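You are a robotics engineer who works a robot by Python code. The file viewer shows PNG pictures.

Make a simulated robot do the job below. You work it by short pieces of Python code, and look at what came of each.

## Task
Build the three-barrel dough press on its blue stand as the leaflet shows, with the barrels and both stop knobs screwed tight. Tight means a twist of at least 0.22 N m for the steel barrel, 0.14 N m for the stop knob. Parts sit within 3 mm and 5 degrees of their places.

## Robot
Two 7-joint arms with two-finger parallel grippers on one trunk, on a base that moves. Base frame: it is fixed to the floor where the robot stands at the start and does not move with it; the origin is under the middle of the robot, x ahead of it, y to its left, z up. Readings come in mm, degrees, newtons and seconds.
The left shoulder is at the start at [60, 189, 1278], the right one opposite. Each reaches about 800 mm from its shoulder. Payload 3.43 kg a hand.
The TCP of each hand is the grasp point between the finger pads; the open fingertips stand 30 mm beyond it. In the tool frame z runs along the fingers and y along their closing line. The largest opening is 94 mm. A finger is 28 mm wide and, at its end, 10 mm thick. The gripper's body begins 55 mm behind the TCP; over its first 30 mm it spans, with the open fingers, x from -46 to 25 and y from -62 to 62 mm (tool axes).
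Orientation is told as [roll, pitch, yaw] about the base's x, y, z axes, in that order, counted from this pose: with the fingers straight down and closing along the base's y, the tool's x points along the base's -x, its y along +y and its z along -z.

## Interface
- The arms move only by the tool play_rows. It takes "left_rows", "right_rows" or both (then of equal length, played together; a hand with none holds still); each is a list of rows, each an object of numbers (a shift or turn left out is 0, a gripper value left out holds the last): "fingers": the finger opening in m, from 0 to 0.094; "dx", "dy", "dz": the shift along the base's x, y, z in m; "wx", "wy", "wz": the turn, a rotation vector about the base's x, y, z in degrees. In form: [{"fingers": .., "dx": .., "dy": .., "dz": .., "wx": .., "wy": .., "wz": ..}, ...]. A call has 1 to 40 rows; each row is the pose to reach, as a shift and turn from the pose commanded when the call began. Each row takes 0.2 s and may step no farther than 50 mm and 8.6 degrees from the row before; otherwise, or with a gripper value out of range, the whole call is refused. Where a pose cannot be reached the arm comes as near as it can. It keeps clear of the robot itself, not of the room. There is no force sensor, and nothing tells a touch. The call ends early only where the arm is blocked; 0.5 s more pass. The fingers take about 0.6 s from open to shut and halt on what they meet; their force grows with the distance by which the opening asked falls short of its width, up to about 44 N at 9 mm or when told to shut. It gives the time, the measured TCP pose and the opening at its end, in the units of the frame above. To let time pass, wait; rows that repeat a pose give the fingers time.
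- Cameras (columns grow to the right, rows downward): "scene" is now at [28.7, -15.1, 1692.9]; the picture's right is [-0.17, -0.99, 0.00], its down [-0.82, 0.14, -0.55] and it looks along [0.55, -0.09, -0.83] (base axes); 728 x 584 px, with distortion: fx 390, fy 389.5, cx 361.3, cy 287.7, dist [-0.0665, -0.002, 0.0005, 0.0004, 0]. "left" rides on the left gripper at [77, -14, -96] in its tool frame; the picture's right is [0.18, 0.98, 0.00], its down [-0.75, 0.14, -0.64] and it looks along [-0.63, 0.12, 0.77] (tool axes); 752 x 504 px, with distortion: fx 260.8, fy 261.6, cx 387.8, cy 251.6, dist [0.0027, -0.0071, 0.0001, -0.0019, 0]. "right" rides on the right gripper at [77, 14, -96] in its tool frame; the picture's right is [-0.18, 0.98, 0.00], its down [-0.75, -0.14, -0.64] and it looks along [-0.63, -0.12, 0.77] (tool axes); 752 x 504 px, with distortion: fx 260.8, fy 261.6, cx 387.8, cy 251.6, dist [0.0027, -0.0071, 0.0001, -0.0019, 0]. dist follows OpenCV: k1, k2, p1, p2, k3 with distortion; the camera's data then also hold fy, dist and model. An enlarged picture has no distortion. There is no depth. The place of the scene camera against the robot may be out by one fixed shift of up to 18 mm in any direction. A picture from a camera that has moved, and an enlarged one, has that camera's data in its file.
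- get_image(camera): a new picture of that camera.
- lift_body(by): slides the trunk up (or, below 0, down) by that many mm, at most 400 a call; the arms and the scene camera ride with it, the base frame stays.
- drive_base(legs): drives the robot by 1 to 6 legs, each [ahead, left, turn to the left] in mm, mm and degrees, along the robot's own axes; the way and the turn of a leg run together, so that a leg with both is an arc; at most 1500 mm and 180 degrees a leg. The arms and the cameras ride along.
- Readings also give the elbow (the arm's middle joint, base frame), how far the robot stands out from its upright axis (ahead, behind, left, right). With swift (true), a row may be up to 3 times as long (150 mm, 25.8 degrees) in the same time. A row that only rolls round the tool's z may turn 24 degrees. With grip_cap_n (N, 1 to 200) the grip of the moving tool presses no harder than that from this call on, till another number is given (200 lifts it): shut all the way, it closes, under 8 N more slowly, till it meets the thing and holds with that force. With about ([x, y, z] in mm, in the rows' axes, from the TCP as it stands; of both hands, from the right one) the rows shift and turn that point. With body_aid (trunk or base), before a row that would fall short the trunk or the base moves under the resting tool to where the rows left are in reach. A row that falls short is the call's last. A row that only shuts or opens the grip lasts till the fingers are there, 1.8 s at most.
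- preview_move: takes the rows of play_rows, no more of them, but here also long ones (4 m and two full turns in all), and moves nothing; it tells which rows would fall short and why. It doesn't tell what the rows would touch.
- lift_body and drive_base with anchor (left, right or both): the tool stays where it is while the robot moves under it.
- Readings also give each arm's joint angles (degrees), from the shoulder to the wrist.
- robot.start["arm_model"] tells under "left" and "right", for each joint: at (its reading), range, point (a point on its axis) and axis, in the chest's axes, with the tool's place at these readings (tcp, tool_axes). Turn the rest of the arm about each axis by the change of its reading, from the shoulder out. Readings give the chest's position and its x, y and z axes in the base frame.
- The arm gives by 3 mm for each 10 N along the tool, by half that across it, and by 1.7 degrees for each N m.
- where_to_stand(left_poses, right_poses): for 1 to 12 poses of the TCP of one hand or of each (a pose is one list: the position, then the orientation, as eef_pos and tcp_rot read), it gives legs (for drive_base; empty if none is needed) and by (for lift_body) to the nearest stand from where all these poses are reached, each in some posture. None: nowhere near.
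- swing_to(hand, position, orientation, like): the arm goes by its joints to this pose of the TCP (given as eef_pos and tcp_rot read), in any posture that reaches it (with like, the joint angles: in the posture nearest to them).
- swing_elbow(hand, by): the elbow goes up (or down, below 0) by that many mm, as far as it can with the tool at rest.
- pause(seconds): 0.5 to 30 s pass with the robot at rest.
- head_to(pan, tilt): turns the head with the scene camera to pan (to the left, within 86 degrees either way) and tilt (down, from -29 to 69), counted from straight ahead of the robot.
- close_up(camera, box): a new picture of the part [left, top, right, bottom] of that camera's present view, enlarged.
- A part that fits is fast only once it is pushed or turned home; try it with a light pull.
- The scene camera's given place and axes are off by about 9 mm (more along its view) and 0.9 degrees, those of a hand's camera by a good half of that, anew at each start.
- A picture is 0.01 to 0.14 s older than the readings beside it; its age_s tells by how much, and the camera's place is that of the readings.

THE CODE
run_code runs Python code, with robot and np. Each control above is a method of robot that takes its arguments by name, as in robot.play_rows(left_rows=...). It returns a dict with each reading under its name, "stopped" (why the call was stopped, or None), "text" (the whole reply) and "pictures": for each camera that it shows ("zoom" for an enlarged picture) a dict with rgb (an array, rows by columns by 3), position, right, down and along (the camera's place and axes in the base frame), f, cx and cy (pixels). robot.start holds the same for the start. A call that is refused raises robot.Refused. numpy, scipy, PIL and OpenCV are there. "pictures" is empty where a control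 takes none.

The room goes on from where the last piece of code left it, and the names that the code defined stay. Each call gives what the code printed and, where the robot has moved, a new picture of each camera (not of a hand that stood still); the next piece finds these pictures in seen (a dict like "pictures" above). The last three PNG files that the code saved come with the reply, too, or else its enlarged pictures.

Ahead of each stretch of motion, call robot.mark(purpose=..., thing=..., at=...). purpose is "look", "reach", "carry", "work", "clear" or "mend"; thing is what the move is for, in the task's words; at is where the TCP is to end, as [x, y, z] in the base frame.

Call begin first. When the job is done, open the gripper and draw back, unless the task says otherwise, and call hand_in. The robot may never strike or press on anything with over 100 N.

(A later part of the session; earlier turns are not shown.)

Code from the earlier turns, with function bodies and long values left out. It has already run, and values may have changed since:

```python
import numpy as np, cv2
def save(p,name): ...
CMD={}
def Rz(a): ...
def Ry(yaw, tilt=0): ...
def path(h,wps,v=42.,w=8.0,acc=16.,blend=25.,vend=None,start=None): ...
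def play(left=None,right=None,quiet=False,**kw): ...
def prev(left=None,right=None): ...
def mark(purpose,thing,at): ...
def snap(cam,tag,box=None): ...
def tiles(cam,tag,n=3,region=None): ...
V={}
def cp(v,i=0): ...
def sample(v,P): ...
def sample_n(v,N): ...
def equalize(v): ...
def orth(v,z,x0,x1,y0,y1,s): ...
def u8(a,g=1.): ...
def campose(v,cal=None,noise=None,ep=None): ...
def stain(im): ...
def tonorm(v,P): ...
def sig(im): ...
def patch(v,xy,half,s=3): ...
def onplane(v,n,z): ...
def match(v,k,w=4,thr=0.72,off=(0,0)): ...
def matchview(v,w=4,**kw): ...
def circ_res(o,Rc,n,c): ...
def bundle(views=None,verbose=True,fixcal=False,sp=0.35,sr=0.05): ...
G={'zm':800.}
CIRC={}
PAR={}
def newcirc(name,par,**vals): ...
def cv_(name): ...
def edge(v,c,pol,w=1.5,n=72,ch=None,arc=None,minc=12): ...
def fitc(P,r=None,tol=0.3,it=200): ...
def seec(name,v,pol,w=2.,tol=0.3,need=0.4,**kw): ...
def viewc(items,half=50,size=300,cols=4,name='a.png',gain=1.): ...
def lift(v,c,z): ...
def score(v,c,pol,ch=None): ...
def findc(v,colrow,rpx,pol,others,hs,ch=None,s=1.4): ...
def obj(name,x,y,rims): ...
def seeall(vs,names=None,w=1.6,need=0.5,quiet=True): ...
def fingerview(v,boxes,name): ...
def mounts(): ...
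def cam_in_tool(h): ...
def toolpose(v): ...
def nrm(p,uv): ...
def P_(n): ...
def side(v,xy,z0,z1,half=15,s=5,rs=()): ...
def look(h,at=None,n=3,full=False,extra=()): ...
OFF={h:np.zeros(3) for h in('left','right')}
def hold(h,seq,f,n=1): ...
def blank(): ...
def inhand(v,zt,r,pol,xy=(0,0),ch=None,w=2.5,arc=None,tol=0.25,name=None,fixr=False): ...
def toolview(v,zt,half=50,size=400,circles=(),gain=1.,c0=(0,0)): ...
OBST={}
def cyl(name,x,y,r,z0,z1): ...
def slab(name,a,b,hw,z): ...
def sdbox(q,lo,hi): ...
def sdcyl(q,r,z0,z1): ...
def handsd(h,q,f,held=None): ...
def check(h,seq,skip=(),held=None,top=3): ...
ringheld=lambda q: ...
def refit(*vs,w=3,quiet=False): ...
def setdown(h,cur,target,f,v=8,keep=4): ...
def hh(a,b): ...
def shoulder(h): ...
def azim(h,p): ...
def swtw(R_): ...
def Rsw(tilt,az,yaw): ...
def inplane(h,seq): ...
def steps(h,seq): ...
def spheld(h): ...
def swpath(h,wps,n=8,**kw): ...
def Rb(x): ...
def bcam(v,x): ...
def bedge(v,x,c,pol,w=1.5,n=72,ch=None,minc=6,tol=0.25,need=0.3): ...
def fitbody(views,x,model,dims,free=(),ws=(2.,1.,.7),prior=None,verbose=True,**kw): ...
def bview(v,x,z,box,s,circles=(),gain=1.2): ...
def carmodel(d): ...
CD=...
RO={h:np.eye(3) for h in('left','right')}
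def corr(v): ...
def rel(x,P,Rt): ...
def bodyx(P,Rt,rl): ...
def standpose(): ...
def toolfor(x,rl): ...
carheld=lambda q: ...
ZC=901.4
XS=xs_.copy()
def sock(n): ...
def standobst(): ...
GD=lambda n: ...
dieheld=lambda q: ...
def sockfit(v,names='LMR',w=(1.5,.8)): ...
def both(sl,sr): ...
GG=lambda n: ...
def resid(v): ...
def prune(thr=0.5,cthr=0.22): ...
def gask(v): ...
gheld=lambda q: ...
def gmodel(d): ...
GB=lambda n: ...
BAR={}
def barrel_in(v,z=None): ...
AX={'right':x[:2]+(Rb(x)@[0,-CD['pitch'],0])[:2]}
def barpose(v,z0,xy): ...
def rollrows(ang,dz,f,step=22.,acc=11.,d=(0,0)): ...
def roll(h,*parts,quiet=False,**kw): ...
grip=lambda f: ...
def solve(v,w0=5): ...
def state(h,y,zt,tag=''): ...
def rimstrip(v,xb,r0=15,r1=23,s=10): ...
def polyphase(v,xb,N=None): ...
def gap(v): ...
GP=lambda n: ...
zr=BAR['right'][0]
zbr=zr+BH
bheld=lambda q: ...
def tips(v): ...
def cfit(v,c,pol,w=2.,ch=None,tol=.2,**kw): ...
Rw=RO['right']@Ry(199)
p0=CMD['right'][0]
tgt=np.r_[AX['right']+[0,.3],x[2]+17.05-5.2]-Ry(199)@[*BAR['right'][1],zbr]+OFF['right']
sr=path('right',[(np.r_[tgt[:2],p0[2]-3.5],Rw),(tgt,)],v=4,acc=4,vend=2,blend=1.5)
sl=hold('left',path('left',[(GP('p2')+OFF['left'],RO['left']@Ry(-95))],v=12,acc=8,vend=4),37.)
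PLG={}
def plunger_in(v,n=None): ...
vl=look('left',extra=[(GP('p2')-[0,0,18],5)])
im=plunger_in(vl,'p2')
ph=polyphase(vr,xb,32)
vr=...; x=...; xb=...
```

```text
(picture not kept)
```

```python
mark('clear','steel barrel',CMD['right'][0])
roll('right',grip(48.),grip_cap_n=200)
vr,xb,x=state('right',0,15);print(polyphase(vr,xb,32))
XS[:2]=x[:2];XS[3]=x[3];standobst();OBST.pop('p2');ZB=ZC+66.9
for n in'LMR': cyl('B'+n,*sock(n),20.5,ZC,ZB)
PH=PAR['pz']-G['zm'];print(PH)
o=OFF['right']=np.array([-1.,-1.,1.2]);p0=CMD['right'][0]
sr=path('right',[(p0+[0,0,30],),([585,-150,1020]+o,None,52),([610,-450,990]+o,Ry(-90)),(GP('p3')+[0,4,58]+o,Ry(-85)),(GP('p3')+[0,0,24]+o,)],blend=18,vend=6,v=46)
zp=PLG['left'][0];pheld=lambda q:np.minimum(sdcyl(q,20.5,zp,zp+15.3),sdcyl(q,15.7,zp,zp+55))
TP=np.r_[sock('L'),ZB+5+PH+zp];o=np.array([-.3,0,1.2]);p0=CMD['left'][0]
sl=path('left',[(p0+[0,0,45],),([590,120,1040]+o,Ry(-100)),([560,-10,1062]+o,Ry(-110)),(TP+[8,0,14]+o,),(TP+o,)],blend=30,vend=5,v=30,acc=8)
check('left',sl,held=pheld,top=4);check('right',sr,top=5);hh(sl,sr);r=prev(left=sl,right=sr);blank()
```

```text
["right joints allow a turn about the tool's z of: [30.0, -310.0]"]
right meas [ 488.4 -110.2  983.8] [0.0, 0.3, -104.8] w 47.7 | err [ 1.45  1.78 -0.43] [ 0.18 -0.15  0.12] | q [-34.4, 16.0, 33.9, 106.1, 0.4, 23.6, 138.7]
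r87 []
r87 tcp [ 487.55 -111.26  983.3 ] [   0.02    0.32 -104.83] off [-0.6  -0.72  0.93] rot off [-0.19  0.17 -0.09]
pose [ 487.46 -110.48  901.88   -5.05   -0.     -0.  ] +- [0.04 0.06 0.14 0.03 0.05 0.05] {} rms 0.44
   {'r87': ['Lo:25', 'Li:26', 'Mo:43', 'Mi:41', 'Ro:24', 'Ri:30']}
r87 barrel top [ 487.51 -110.48  968.75] tilt [-0.02  0.02] in tool [ 0.66 -0.24 14.56] bottom under rim 9.6
 yaw cmd/read/seen -104.92 -104.8 -104.83 n lm 11 top over carrier 66.87
[(32, np.float64(0.027), np.float64(-2.18)), (32, np.float64(0.036), np.float64(-2.39))]
54.979675347672014
left 20 rows; clear: [((5.3, 'held', 19), 'BL'), ((25.2, 'finger', 14), 'postL'), ((45.3, 'held', 19), 'BM'), ((53.2, 'held', 19), 'dL')]
right 18 rows; clear: [((0.8, 'tip', 1), 'BM'), ((12.5, 'tip', 17), 'p3'), ((37.5, 'tip', 0), 'sockM'), ((39.6, 'tip', 0), 'dM'), ((43.7, 'tip', 3), 'BR')]
hands gap 257.6
20 rows: every row is in reach
at 223 s; pictures: scene, right, z.png
```

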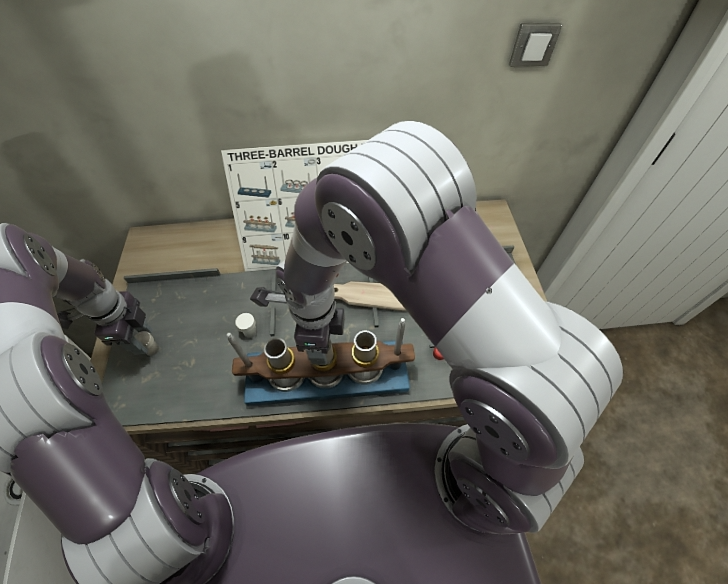

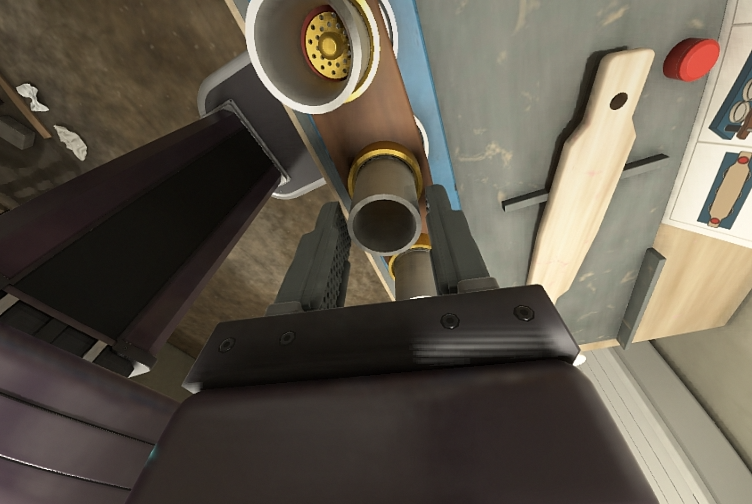

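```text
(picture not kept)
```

```python
o=OFF['right'];p0=CMD['right'][0]
sr=path('right',[(p0+[0,0,45],),([585,-150,1028]+o,None,52),([610,-450,990]+o,Ry(-90)),(GP('p3')+[0,4,58]+o,Ry(-85)),(GP('p3')+[0,0,24]+o,)],blend=18,vend=6,v=46,acc=12)
check('right',sr,top=3);r=prev(left=sl,right=sr)
def barfit(v):
    def m(d):
        c=carmodel(CD)
        for n,s in zip('LMR',(1,0,-1)): c['B'+n+'o']=((0,s*CD['pitch'],66.9,20.42),-1,None);c['B'+n+'i']=((0,s*CD['pitch'],66.9,17.47),1,None)
        return {k:x for k,x in c.items() if k[0]=='B' or k[1]=='o'}
    return fitbody([v],XS,m,{},ws=(1.5,.8),prior=[2,2,.5,.3,.1,.1],need=.22)[0]
if 'every row' in r['text']:
    mark('carry','plunger',TP)
    play(left=sl,right=sr)
    vl=look('left',extra=[(TP-[0,0,70],5),(TP-[0,0,18],5)]);vr=look('right');solve(vl);solve(vr);Pl,Rl=corr(vl);Pr,Rr=corr(vr)
    x=barfit(vl);t=x[:3]+Rb(x)@[0,CD['pitch'],66.9];print('barrel',t,'plunger',Pl+Rl@[*PLG['left'][1],zp+PH],'p3',P_('p3'))
    save(np.hstack([plunger_in(vl),toolview(vl,zp+PH-2,28,480,circles=[(*PLG['left'][1],15.65)])]),'a.png')
    viewc([(vr,cv_('p3'),'',27)],cols=1,size=400,name='c.png',gain=1.0)
```

```text
right 19 rows; clear: [((2.9, 'tip', 0), 'BM'), ((12.5, 'tip', 18), 'p3'), ((36.8, 'tip', 0), 'sockM')]
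20 rows: every row is in reach
   ["left joints allow a turn about the tool's z of: [80.0, -260.0]", "right joints allow a turn about the tool's z of: [120.0, -220.0]"]
left meas [ 495.   -29.8 1046.7] [-0.2, 0.0, -110.1] w 39.8 | err [ 0.63 -0.86 -1.42] [ 0.07  0.19 -0.1 ] | q [-20.9, 1.4, 34.0, 111.9, 0.0, 32.8, -89.0]
right meas [ 630.  -559.6  906.2] [0.1, 0.3, -84.8] w 51.8 | err [ 1.56  0.03 -1.48] [ 0.31 -0.07  0.2 ] | q [32.1, 53.3, 21.0, 65.6, 0.3, 40.1, 52.4]
l88 ['p1']
r89 ['p3']
l88 tcp [ 494.75  -29.7  1047.3 ] [  -0.14    0.05 -110.1 ] off [-0.38  0.76  0.82] rot off [-0.1  -0.12  0.1 ]
r89 tcp [ 630.29 -559.52  906.64] [ -0.08   0.2  -84.94] off [-1.85 -0.11  1.04] rot off [-0.19 -0.1  -0.06]
pose [ 487.18 -110.41  901.54   -5.11    0.13   -0.03] +- [0.07 0.12 0.12 0.03 0.07 0.06] {} rms 0.28
   {'l88': ['Lo:47', 'Ro:26', 'BLi:33', 'BMo:54', 'BMi:55', 'BRo:35', 'BRi:35']}
barrel [494.43 -29.03 968.63] plunger [494.87 -29.27 973.68] p3 [ 629.5  -558.65]
l88 18.637815155008525 (array([-0.8 ,  0.3 , 19.45]), 16)
at 228 s; pictures: scene, right, left, a.png, c.png
```

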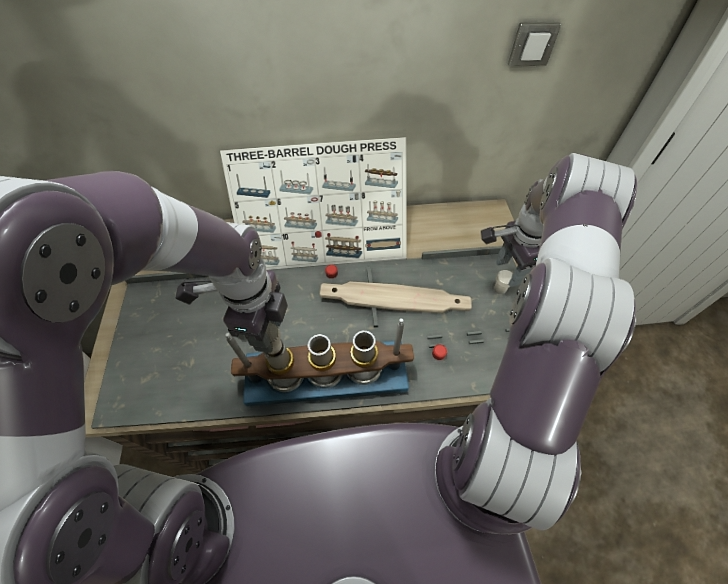

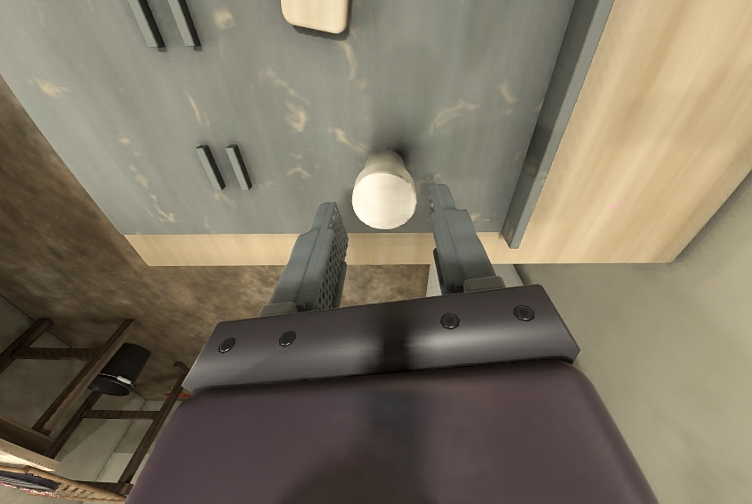

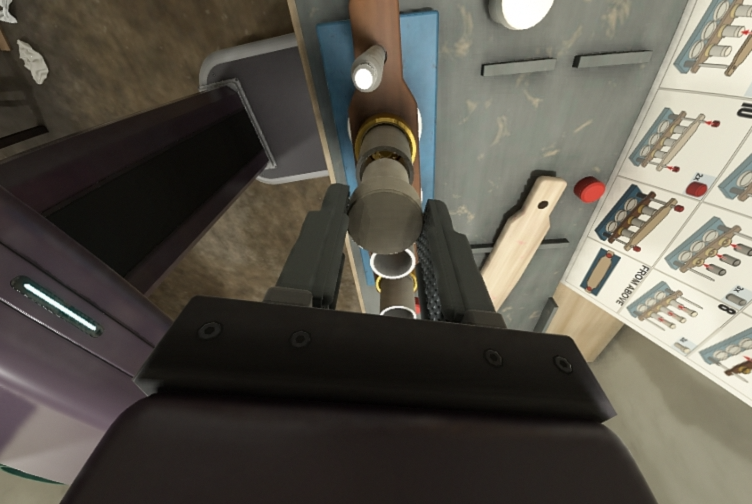

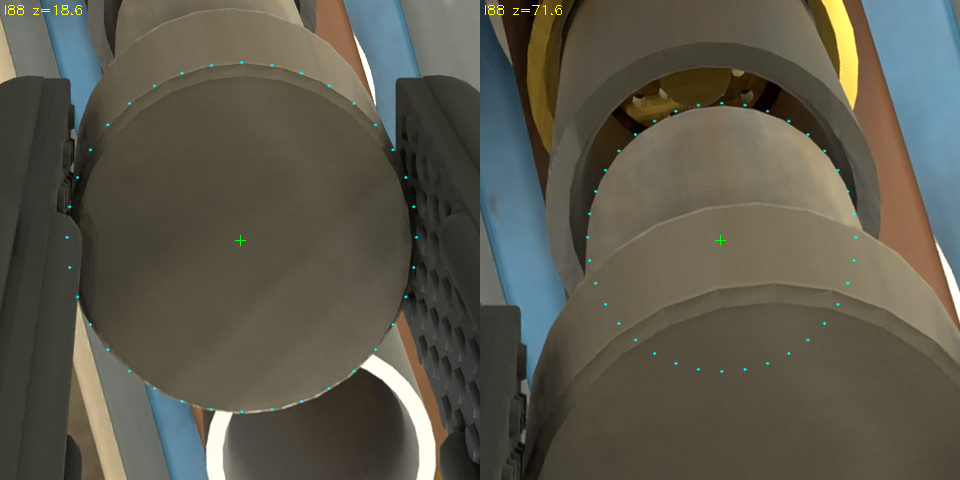

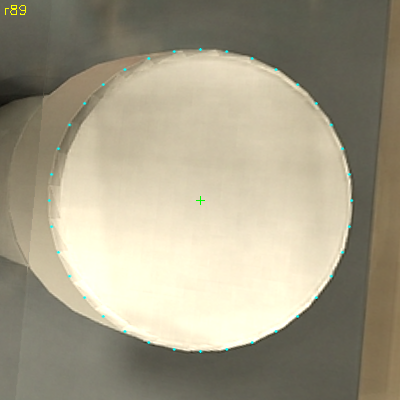

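```python
def insert(h,cur,target,f):
    d=np.array(target)-cur;p=CMD[h][0]
    return hold(h,path(h,[(p+[d[0],d[1],-3],),(p+d,)],v=12,acc=4,vend=3,blend=2),f)
sl=insert('left',Pl+Rl@[*PLG['left'][1],zp+PH],np.r_[t[:2],ZB-39.3],50.)
sr=hold('right',path('right',[(GP('p3')+OFF['right'],RO['right']@Ry(-85))],v=12,acc=8,vend=4),37.)
mark('carry','plunger',sl[-1][0])
play(**both(sl,sr))
CIRC['p3']['gone']=True
vl=look('left',extra=[(TP-[0,0,62],5)]);vr=look('right',extra=[(GP('p3')-[0,0,18],5)]);solve(vl);solve(vr);Pl,Rl=corr(vl);Pr,Rr=corr(vr)
x=barfit(vl);ZP=ZB-39.3+PH;print(ZP);y=CD['pitch']
save(np.hstack([bview(vl,x,ZP-ZC,(-30,30,y-30,y+30),8,[(0,y,ZP-ZC,20.38),(0,y,66.9,20.45)]),plunger_in(vr,'p3')]),'a.png')
```

```text
["left joints allow a turn about the tool's z of: [80.0, -260.0]", "right joints allow a turn about the tool's z of: [120.0, -220.0]"]
left meas [ 494.9  -28.1 1003. ] [-0.3, 0.1, -110.1] w 49.9 | err [ 0.97  0.6  -0.43] [ 0.2   0.25 -0.1 ] | q [-20.9, 6.5, 38.3, 110.6, -0.1, 24.8, -88.9]
right meas [ 629.9 -557.2  881.6] [-0.2, -0.1, -85.5] w 39.5 | err [ 2.25  1.56 -1.9 ] [ 0.08  0.29 -0.44] | q [31.8, 56.2, 21.8, 64.3, -0.3, 37.6, 53.8]
l90 ['p1']
r91 []
l90 tcp [ 493.96  -29.27 1002.98] [  -0.35    0.14 -110.1 ] off [-0.03  0.57  0.45] rot off [-0.25 -0.28  0.1 ]
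r91 tcp [ 629.05 -557.17  882.23] [ -0.12  -0.1  -85.4 ] off [-1.4  -1.58  1.27] rot off [-0.08 -0.21  0.34]
pose [ 487.34 -110.59  901.67   -5.14    0.14    0.1 ] +- [0.07 0.14 0.1  0.05 0.08 0.07] {} rms 0.25
   {'l90': ['Lo:38', 'Mo:27', 'BLo:33', 'BMo:58', 'BMi:68']}
983.979675347672
r91 17.76914722215406 (array([-1.51,  0.19, 20.38]), 31) [-1.47  0.36 17.77]
at 230 s; pictures: scene, right, left, a.png
```

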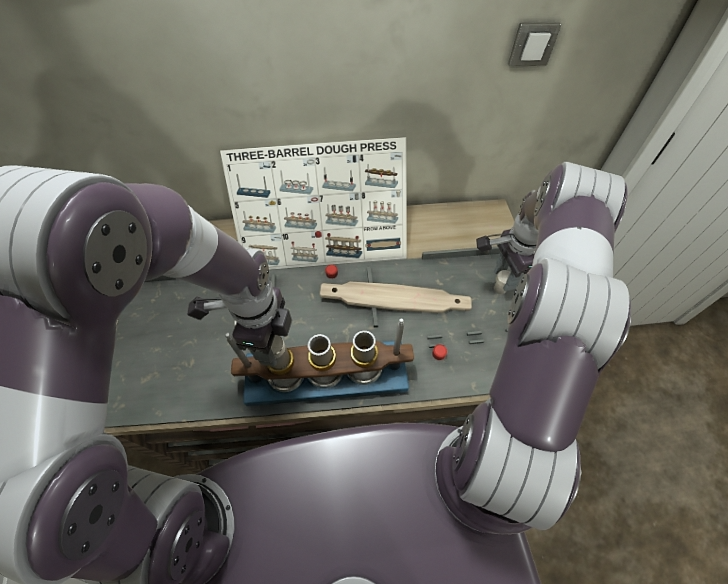

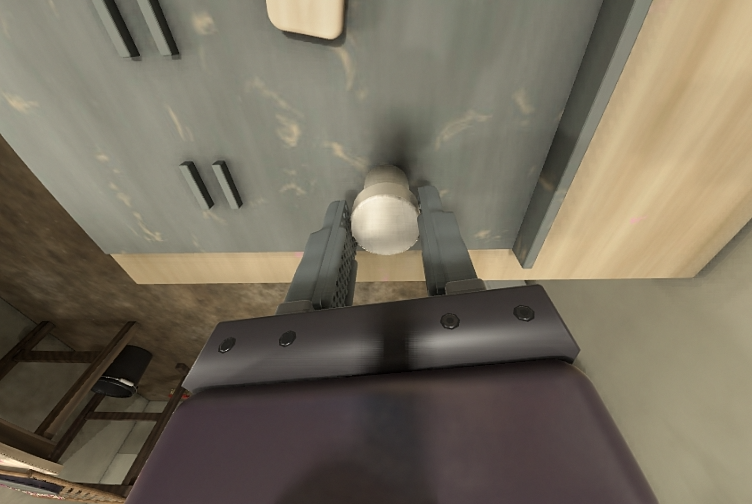

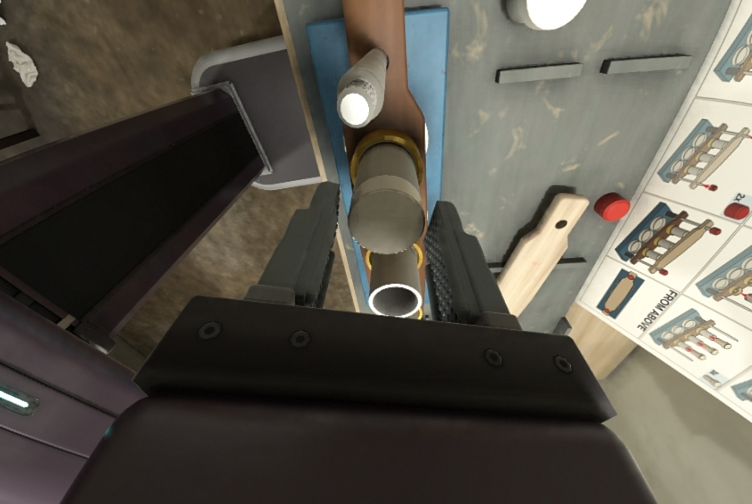

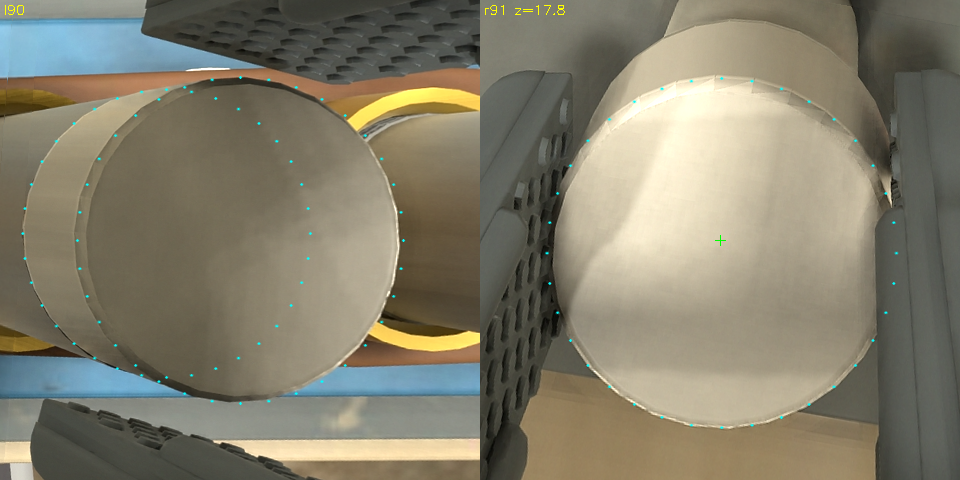

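```python
OBST.pop('p3');cyl('BL',*sock('L'),20.5,ZC,ZP+.8)
o=OFF['left']=np.array([.1,.3,1.0]);p0=CMD['left'][0]
sl=path('left',[(p0+[0,0,34],),([585,-5,1025]+o,None,52),(GP('p1')+[-2,-4,70]+o,Ry(-100)),(GP('p1')+[0,0,24]+o,)],blend=18,vend=6,v=36,acc=10)
zq=PLG['right'][0];qheld=lambda q:np.minimum(sdcyl(q,22,zq,zq+15.3),sdcyl(q,17,zq,zq+55))
TP=np.r_[sock('R'),ZB+5+PH+zq]-Ry(-95)@[*PLG['right'][1],0];o=np.array([-.8,-1.,.8]);p0=CMD['right'][0]
sr=path('right',[(p0+[0,0,45],),([585,-370,1035]+o,Ry(-90)),([555,-205,1062]+o,Ry(-95)),(TP+[8,0,14]+o,),(TP+o,)],blend=30,vend=5,v=38,acc=10)
check('left',sl,top=4);check('right',sr,held=qheld,top=4);hh(sl,sr);r=prev(left=sl,right=sr)
if 'every row' in r['text']:
    mark('carry','plunger',TP)
    play(left=sl,right=sr)
    vr=look('right',extra=[(TP-[0,0,70],5),(TP-[0,0,18],5)]);vl=look('left');solve(vl);solve(vr);Pl,Rl=corr(vl);Pr,Rr=corr(vr)
    x=barfit(vr);t=x[:3]+Rb(x)@[0,-CD['pitch'],66.9];print('barrel',t,'plunger',Pr+Rr@[*PLG['right'][1],zq+PH],'p1',P_('p1'))
    save(np.hstack([plunger_in(vr),toolview(vr,zq+PH-2,28,480,circles=[(*PLG['right'][1],15.65)])]),'a.png')
    viewc([(vl,cv_('p1'),'',27)],cols=1,size=400,name='c.png',gain=1.0)
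```

```text
left 13 rows; clear: [((3.8, 'tip', 0), 'BL'), ((12.6, 'tip', 12), 'p1'), ((18.0, 'finger', 4), 'postL'), ((41.4, 'finger', 11), 'car')]
right 20 rows; clear: [((4.5, 'held', 19), 'BR'), ((37.2, 'held', 19), 'postR'), ((42.5, 'held', 19), 'BM'), ((52.4, 'held', 19), 'dR')]
hands gap 111.1
20 rows: every row is in reach
   ["left joints allow a turn about the tool's z of: [70.0, -260.0]", "right joints allow a turn about the tool's z of: [50.0, -290.0]"]
left meas [621.1  52.5 906.1] [0.1, -0.1, -99.9] w 51.8 | err [ 0.14  0.95 -1.36] [-0.12 -0.08  0.1 ] | q [-3.8, 37.1, 34.7, 82.7, 0.1, 25.5, -96.2]
right meas [ 481.5 -190.6 1046.7] [0.0, 0.0, -94.9] w 39.5 | err [ 2.07  0.94 -0.15] [0.  0.  0.1] | q [-22.1, 1.6, 32.5, 116.1, 0.1, 29.7, 116.9]
l93 ['p1']
drop l93 p1;r92 []
l93 tcp [620.24  51.54 906.34] [  0.08  -0.06 -99.96] off [0.72 0.02 1.12] rot off [ 0.08  0.06 -0.04]
r92 tcp [ 481.19 -190.78 1045.49] [ -0.12   0.07 -95.  ] off [-1.76 -0.75  1.36] rot off [-0.08 -0.11  0.  ]
pose [ 487.38 -110.64  902.01   -5.01    0.01    0.13] +- [0.08 0.08 0.19 0.04 0.07 0.07] {} rms 0.39
   {'r92': ['Mo:35', 'Ro:48', 'BMo:54', 'BMi:61', 'BRo:41', 'BRi:36']}
barrel [ 480.38 -192.2   968.9 ] plunger [ 481.07 -192.16  972.74] p1 [620.84  51.25]
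r92 17.76914722215406 (array([-2.62,  0.62, 19.27]), 21)
at 235 s; pictures: scene, right, left, a.png, c.png
```

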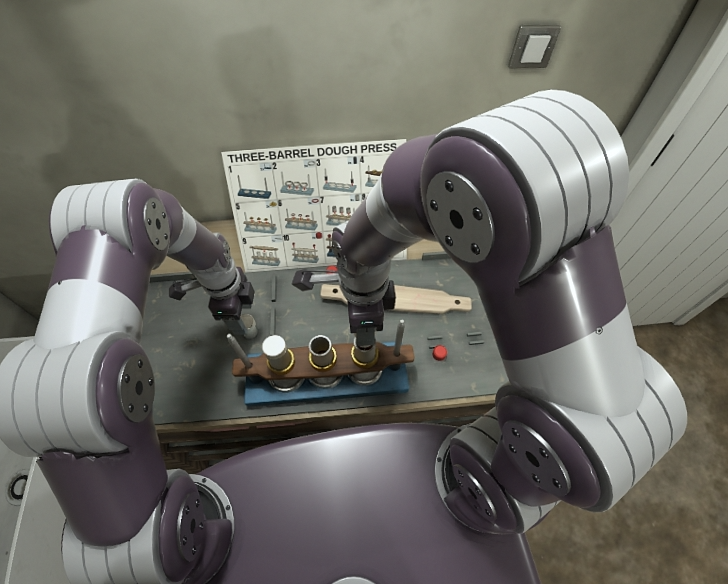

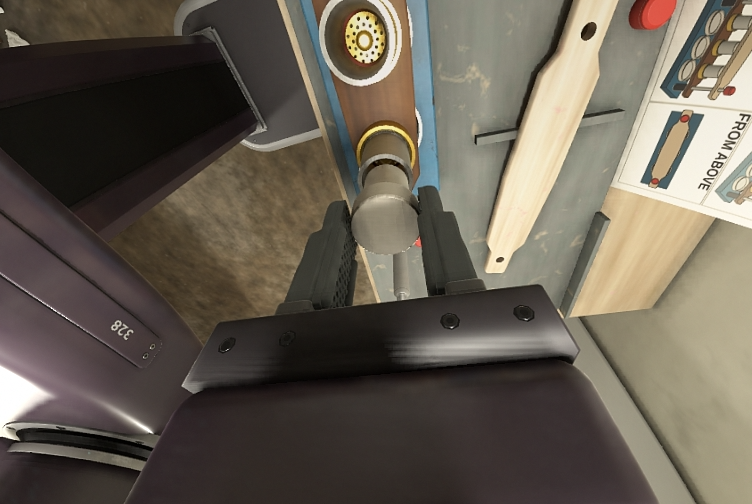

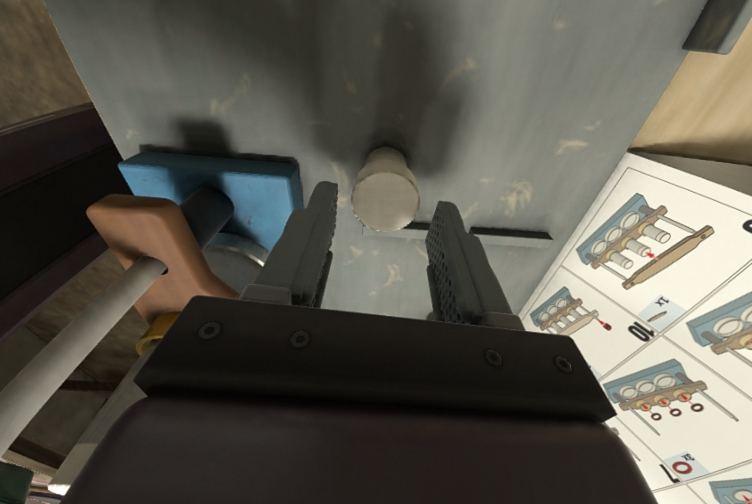

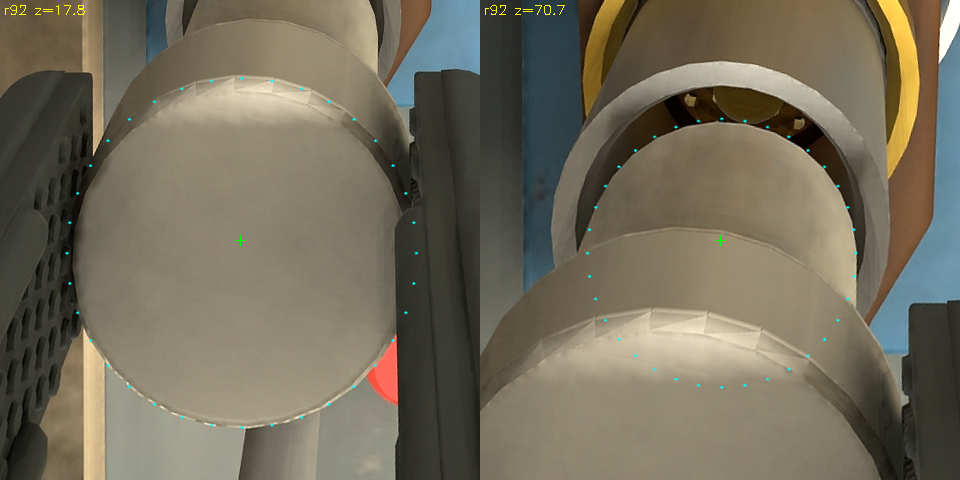

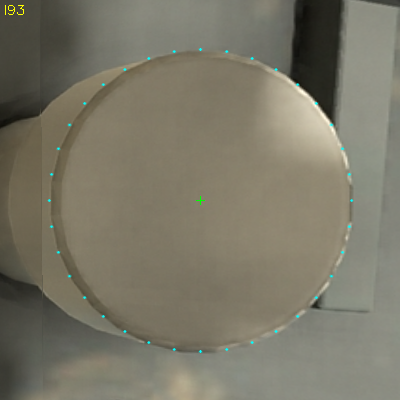

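```python
import inspect,os
print(os.listdir('/workdir/runs/start0')[:60] if os.path.isdir('/workdir/runs/start0') else None)
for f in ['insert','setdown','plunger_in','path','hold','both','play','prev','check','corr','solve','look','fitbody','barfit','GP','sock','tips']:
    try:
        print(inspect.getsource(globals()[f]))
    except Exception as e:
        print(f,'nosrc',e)
blank()
```

```text
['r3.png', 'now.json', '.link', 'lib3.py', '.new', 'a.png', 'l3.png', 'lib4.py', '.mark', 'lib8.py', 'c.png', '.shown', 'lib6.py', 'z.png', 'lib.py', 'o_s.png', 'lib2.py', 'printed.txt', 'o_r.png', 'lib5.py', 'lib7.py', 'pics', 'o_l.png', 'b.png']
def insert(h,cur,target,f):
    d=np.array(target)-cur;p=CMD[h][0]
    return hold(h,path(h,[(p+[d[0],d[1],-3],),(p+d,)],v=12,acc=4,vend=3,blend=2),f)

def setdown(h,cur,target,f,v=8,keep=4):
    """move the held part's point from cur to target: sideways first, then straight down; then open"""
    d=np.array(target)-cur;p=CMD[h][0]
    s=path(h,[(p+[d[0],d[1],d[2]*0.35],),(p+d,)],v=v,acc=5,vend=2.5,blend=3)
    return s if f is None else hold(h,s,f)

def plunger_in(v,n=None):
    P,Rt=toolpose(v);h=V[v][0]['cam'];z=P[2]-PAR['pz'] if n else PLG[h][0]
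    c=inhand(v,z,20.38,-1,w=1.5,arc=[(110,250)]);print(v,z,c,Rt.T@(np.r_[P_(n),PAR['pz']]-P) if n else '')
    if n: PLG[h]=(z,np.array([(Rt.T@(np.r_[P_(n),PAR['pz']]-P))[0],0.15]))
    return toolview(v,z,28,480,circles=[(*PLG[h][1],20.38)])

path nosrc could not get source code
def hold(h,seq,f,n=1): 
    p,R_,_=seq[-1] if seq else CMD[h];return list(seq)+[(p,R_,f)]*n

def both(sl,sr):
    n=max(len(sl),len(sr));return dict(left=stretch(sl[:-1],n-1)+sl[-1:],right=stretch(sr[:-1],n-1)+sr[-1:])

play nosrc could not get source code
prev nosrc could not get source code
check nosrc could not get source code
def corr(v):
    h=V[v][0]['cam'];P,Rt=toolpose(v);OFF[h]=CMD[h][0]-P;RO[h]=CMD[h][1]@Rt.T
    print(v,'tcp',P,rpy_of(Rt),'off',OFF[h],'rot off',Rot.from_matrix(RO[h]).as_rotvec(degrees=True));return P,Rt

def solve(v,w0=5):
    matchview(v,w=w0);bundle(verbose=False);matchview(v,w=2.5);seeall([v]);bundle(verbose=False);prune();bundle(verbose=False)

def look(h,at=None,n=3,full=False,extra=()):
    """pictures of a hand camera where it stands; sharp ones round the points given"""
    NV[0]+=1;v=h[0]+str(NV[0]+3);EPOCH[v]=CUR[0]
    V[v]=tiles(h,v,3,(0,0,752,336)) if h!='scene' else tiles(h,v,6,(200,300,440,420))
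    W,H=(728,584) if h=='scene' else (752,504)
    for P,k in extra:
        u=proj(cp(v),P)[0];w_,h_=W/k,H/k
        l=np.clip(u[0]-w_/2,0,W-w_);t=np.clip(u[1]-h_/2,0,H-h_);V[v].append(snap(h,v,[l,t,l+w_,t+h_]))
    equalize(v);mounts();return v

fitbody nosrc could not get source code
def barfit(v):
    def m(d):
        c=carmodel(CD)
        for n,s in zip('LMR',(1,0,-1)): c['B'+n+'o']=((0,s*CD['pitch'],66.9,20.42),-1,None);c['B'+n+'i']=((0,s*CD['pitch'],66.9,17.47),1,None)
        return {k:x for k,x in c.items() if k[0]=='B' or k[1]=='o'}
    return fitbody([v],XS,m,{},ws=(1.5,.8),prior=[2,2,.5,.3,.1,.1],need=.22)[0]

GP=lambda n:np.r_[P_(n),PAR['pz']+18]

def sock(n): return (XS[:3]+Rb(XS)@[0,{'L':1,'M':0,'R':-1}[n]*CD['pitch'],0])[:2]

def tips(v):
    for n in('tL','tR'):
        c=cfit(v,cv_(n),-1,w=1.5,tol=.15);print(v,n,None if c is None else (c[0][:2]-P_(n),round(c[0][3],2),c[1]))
at 235 s; pictures: z.png
```

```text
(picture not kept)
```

```python
import glob
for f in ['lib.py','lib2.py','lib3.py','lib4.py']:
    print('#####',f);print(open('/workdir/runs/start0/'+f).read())
blank()
```

```text
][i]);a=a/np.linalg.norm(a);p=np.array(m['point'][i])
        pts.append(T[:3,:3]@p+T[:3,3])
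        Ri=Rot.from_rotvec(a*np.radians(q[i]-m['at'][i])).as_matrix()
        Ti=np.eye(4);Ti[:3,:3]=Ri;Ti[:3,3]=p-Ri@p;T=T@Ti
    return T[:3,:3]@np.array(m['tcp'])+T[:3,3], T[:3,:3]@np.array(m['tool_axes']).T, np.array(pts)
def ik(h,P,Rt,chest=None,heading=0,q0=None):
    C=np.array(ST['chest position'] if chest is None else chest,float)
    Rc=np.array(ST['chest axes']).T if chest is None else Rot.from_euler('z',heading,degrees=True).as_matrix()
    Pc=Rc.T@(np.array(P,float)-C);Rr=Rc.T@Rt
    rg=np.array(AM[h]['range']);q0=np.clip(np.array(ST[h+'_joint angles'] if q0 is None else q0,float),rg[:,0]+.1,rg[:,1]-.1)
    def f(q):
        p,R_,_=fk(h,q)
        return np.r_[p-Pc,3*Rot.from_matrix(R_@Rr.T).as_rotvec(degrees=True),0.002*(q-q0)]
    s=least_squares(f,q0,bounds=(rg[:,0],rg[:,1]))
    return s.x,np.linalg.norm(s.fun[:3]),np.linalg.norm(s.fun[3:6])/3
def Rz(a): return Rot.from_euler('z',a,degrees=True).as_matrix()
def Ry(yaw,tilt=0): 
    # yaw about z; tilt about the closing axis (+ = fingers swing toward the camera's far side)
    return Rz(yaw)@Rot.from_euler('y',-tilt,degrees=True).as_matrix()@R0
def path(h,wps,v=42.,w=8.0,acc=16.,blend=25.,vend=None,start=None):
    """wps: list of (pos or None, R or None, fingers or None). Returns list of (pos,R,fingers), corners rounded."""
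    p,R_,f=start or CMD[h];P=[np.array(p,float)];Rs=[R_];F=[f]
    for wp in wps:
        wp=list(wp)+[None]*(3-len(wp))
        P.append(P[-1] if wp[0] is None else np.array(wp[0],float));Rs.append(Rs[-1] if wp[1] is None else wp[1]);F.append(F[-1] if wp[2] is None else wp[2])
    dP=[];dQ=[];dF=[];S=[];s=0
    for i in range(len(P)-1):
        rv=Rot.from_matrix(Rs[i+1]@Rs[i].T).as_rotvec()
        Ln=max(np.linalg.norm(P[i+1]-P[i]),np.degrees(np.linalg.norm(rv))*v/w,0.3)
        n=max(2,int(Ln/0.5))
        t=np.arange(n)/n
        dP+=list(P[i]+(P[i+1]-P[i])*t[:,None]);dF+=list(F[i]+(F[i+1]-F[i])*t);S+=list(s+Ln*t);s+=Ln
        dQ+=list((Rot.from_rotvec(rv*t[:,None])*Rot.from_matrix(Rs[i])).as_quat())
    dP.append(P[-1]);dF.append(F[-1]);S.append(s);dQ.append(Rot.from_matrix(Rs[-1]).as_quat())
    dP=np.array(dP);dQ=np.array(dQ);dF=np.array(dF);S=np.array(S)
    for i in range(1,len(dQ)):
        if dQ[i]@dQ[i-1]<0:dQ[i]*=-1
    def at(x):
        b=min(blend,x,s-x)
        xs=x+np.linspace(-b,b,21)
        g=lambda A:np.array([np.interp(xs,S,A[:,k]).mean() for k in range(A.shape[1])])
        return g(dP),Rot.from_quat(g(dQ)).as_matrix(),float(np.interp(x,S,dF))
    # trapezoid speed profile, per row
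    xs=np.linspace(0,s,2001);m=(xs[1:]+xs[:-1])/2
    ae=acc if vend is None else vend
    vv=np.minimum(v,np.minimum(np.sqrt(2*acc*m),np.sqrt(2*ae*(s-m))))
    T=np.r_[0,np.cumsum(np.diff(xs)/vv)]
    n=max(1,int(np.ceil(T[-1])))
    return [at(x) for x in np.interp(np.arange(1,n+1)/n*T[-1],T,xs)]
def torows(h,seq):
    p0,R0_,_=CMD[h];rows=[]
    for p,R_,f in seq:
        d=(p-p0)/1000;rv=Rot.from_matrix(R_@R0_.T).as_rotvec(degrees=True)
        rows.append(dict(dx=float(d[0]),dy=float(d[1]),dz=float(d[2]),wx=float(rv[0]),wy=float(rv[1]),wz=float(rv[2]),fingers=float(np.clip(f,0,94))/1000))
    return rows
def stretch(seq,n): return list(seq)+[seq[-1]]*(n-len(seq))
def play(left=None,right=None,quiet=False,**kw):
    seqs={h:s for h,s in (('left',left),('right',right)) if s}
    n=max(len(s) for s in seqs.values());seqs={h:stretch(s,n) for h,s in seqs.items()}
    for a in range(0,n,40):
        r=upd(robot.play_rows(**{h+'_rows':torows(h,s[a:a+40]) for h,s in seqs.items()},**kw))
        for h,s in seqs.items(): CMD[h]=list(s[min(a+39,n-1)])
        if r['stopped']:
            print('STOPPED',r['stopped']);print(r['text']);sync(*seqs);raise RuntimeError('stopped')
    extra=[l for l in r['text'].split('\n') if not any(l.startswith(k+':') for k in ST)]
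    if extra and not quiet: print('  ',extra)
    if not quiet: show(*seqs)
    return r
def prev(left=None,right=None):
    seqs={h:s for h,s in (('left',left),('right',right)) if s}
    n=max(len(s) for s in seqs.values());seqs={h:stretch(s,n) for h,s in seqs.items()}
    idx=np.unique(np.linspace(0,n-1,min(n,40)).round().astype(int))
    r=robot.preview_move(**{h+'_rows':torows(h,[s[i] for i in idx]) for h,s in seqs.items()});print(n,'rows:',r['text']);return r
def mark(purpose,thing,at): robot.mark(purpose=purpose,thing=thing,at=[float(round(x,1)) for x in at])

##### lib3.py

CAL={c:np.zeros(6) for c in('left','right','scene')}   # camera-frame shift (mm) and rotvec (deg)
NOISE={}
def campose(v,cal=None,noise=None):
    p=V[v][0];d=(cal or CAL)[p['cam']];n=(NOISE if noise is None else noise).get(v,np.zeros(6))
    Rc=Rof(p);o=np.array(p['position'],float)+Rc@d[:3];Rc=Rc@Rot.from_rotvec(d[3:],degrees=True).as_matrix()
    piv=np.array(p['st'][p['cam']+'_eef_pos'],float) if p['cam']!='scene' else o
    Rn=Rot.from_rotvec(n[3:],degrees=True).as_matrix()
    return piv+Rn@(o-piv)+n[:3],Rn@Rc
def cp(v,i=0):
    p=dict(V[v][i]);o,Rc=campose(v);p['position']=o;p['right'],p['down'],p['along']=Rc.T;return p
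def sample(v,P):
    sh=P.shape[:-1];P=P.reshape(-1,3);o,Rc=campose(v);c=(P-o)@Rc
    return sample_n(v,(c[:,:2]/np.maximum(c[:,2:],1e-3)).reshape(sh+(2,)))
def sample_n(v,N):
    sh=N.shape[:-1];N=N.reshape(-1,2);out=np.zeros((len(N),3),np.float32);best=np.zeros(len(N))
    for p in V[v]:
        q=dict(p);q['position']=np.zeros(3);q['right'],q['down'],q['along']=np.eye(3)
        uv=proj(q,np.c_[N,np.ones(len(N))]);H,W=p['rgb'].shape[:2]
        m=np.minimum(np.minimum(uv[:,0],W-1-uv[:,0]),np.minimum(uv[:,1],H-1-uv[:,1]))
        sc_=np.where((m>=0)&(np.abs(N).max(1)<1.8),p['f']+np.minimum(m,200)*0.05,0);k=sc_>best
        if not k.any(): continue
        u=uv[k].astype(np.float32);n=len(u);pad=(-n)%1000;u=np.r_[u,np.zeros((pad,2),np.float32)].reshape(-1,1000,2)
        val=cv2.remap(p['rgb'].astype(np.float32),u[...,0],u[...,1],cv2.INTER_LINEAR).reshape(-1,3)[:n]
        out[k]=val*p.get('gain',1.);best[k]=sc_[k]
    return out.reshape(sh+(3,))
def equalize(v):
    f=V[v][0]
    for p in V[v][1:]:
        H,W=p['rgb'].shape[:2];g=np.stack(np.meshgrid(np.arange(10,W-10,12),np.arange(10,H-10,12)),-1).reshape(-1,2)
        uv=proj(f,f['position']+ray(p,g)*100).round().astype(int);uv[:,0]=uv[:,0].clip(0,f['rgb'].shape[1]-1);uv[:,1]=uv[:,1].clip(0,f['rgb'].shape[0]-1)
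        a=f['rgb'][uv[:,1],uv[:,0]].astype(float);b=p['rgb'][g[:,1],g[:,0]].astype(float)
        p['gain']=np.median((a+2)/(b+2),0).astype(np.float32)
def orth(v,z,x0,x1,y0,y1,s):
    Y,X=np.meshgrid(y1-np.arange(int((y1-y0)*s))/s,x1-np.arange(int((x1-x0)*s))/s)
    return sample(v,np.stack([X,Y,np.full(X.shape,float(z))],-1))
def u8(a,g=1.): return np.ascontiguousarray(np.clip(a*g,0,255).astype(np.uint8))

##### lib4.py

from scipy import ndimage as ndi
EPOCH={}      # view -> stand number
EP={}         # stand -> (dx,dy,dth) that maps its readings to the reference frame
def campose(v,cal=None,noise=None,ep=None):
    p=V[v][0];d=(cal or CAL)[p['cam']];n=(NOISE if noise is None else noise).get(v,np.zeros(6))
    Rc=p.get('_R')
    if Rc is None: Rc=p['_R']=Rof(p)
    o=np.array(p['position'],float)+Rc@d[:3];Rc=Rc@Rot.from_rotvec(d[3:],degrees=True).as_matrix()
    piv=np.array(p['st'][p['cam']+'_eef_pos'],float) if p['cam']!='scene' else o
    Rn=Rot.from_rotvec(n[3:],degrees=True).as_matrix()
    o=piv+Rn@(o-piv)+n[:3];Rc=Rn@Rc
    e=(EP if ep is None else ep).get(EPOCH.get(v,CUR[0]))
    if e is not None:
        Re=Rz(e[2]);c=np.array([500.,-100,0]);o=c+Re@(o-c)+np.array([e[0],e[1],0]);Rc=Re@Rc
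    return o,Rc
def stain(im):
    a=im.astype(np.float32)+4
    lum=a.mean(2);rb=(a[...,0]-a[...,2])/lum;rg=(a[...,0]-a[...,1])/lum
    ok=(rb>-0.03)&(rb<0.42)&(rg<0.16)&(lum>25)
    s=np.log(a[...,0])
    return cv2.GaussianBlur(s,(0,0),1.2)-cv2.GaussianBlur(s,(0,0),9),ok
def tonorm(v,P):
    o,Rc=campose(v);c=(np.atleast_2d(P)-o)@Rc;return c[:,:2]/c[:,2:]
at 235 s; pictures: z.png
```

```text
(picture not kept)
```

```python
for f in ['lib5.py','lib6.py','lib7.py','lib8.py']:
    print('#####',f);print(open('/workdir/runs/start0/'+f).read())
blank()
```

```text
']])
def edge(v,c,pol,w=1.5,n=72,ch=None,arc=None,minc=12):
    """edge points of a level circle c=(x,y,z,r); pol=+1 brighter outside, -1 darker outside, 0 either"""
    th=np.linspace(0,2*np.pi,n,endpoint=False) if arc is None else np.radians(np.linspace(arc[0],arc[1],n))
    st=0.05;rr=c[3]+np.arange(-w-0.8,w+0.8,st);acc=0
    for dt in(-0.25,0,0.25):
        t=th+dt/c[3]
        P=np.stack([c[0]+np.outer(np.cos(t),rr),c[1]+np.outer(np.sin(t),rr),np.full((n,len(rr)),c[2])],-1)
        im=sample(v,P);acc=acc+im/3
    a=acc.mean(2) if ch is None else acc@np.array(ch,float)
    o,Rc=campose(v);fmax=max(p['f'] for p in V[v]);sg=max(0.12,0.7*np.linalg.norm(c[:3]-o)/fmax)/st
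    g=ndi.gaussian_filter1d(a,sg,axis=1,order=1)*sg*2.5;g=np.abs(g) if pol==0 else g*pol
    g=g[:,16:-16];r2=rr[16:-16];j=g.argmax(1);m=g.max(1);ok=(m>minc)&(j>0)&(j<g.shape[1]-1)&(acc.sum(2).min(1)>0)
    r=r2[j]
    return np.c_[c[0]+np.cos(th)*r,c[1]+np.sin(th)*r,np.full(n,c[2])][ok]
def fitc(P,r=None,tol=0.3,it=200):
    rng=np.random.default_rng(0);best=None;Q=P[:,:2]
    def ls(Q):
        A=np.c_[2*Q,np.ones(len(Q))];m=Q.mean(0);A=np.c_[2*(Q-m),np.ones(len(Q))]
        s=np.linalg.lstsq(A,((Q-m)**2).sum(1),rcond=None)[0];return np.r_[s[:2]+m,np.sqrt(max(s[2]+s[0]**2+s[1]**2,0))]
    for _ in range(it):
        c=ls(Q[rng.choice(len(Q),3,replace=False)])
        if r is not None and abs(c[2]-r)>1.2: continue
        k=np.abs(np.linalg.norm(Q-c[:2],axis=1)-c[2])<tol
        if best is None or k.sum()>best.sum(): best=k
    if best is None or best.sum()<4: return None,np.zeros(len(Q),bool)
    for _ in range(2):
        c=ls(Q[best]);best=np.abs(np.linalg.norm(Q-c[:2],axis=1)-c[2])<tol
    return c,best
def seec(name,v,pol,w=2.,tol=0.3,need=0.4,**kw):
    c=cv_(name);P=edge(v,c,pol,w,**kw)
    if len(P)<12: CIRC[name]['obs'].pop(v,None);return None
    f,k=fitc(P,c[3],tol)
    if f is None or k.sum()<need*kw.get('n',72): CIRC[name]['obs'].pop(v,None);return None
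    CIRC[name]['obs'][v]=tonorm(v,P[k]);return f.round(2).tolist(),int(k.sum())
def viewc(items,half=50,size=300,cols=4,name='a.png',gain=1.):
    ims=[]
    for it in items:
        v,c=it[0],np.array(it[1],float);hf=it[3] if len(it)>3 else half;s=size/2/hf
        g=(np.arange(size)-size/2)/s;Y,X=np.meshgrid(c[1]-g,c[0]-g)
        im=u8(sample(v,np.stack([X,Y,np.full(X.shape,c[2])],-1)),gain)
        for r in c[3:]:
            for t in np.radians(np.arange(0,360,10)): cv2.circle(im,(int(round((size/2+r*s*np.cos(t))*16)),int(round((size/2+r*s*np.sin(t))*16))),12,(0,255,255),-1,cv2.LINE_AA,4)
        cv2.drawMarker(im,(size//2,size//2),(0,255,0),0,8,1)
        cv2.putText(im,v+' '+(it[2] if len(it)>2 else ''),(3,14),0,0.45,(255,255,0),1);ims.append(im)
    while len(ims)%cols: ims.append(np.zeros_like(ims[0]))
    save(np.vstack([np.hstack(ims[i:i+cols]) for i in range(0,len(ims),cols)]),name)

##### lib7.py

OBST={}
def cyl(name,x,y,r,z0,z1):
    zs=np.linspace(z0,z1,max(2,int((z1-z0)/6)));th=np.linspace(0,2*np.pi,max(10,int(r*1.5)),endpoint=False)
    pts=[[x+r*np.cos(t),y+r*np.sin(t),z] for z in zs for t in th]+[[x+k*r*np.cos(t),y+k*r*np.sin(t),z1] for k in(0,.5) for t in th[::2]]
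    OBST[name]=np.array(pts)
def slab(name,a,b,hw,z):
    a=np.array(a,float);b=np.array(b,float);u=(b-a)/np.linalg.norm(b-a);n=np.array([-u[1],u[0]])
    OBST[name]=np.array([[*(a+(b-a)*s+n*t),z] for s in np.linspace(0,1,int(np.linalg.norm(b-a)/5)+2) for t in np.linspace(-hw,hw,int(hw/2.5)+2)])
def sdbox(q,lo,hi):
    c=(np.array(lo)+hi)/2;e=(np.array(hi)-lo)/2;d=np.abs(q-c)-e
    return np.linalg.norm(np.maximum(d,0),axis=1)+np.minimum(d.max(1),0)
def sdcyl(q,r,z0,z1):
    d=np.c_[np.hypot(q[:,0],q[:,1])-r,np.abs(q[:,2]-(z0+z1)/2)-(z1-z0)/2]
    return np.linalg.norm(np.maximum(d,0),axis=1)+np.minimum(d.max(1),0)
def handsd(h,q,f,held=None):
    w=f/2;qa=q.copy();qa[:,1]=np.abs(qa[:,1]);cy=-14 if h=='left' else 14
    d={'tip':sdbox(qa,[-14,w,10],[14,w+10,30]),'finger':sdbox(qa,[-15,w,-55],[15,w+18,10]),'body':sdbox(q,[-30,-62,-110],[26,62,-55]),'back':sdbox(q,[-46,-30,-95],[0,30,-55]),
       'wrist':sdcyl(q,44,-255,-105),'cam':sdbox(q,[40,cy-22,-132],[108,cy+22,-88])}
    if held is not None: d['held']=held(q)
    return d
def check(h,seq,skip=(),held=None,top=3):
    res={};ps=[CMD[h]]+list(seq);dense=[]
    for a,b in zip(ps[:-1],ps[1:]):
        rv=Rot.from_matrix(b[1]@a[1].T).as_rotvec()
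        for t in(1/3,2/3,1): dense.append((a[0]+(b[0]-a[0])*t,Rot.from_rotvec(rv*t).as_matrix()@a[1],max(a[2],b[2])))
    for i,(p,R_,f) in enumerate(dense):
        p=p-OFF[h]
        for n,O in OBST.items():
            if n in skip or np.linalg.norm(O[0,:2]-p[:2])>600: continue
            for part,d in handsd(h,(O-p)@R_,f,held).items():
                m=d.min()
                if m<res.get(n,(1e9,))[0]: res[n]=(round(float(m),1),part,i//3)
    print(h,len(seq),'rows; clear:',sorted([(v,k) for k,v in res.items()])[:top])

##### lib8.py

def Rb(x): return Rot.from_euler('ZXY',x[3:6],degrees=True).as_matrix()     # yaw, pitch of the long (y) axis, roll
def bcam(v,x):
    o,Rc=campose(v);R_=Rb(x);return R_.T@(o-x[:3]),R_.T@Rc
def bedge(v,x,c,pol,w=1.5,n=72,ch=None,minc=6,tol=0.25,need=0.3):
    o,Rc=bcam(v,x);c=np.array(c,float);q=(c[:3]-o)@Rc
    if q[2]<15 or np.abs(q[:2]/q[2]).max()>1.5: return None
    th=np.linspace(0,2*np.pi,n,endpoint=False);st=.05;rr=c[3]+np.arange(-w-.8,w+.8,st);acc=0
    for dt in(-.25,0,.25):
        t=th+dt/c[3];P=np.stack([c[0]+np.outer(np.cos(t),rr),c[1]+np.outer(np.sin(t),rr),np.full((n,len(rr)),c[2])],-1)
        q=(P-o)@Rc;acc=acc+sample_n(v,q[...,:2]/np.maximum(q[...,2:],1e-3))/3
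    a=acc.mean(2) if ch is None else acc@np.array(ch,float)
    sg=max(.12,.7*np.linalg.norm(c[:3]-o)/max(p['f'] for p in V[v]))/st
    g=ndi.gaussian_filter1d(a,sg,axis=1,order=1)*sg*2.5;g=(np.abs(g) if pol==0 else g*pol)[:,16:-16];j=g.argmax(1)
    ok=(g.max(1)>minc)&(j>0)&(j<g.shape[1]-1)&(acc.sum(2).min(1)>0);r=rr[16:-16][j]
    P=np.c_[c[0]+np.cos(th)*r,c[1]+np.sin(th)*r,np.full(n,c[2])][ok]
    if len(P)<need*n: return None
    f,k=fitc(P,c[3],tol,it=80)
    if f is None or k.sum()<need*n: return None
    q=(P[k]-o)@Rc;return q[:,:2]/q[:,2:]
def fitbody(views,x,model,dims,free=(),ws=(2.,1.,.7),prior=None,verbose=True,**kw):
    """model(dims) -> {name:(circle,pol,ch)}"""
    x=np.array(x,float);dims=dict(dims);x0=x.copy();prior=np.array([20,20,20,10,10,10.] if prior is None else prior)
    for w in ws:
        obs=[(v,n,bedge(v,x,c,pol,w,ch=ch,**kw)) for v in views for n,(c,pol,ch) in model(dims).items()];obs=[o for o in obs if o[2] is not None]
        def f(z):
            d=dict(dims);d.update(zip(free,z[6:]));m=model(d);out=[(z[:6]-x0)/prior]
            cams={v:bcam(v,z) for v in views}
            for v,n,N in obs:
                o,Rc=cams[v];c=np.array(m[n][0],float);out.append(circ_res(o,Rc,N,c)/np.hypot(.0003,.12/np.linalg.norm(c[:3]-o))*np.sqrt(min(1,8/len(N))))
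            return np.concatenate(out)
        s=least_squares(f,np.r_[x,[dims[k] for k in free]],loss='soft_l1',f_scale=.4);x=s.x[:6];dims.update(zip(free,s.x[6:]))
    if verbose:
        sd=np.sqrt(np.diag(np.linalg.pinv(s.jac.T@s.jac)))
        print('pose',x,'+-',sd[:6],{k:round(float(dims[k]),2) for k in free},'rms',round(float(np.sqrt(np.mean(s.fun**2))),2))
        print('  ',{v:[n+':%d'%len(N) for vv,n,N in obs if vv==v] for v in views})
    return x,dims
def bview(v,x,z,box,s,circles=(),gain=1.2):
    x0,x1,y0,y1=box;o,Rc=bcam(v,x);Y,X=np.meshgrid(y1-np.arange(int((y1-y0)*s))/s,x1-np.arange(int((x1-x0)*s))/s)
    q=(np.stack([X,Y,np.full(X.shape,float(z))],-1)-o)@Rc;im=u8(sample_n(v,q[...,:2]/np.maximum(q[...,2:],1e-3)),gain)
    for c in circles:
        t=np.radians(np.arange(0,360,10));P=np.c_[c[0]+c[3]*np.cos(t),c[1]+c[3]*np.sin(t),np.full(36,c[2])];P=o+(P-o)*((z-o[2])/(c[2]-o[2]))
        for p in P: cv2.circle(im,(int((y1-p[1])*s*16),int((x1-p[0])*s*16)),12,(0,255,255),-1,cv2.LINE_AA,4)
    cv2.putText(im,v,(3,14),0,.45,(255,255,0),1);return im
at 235 s; pictures: z.png
```

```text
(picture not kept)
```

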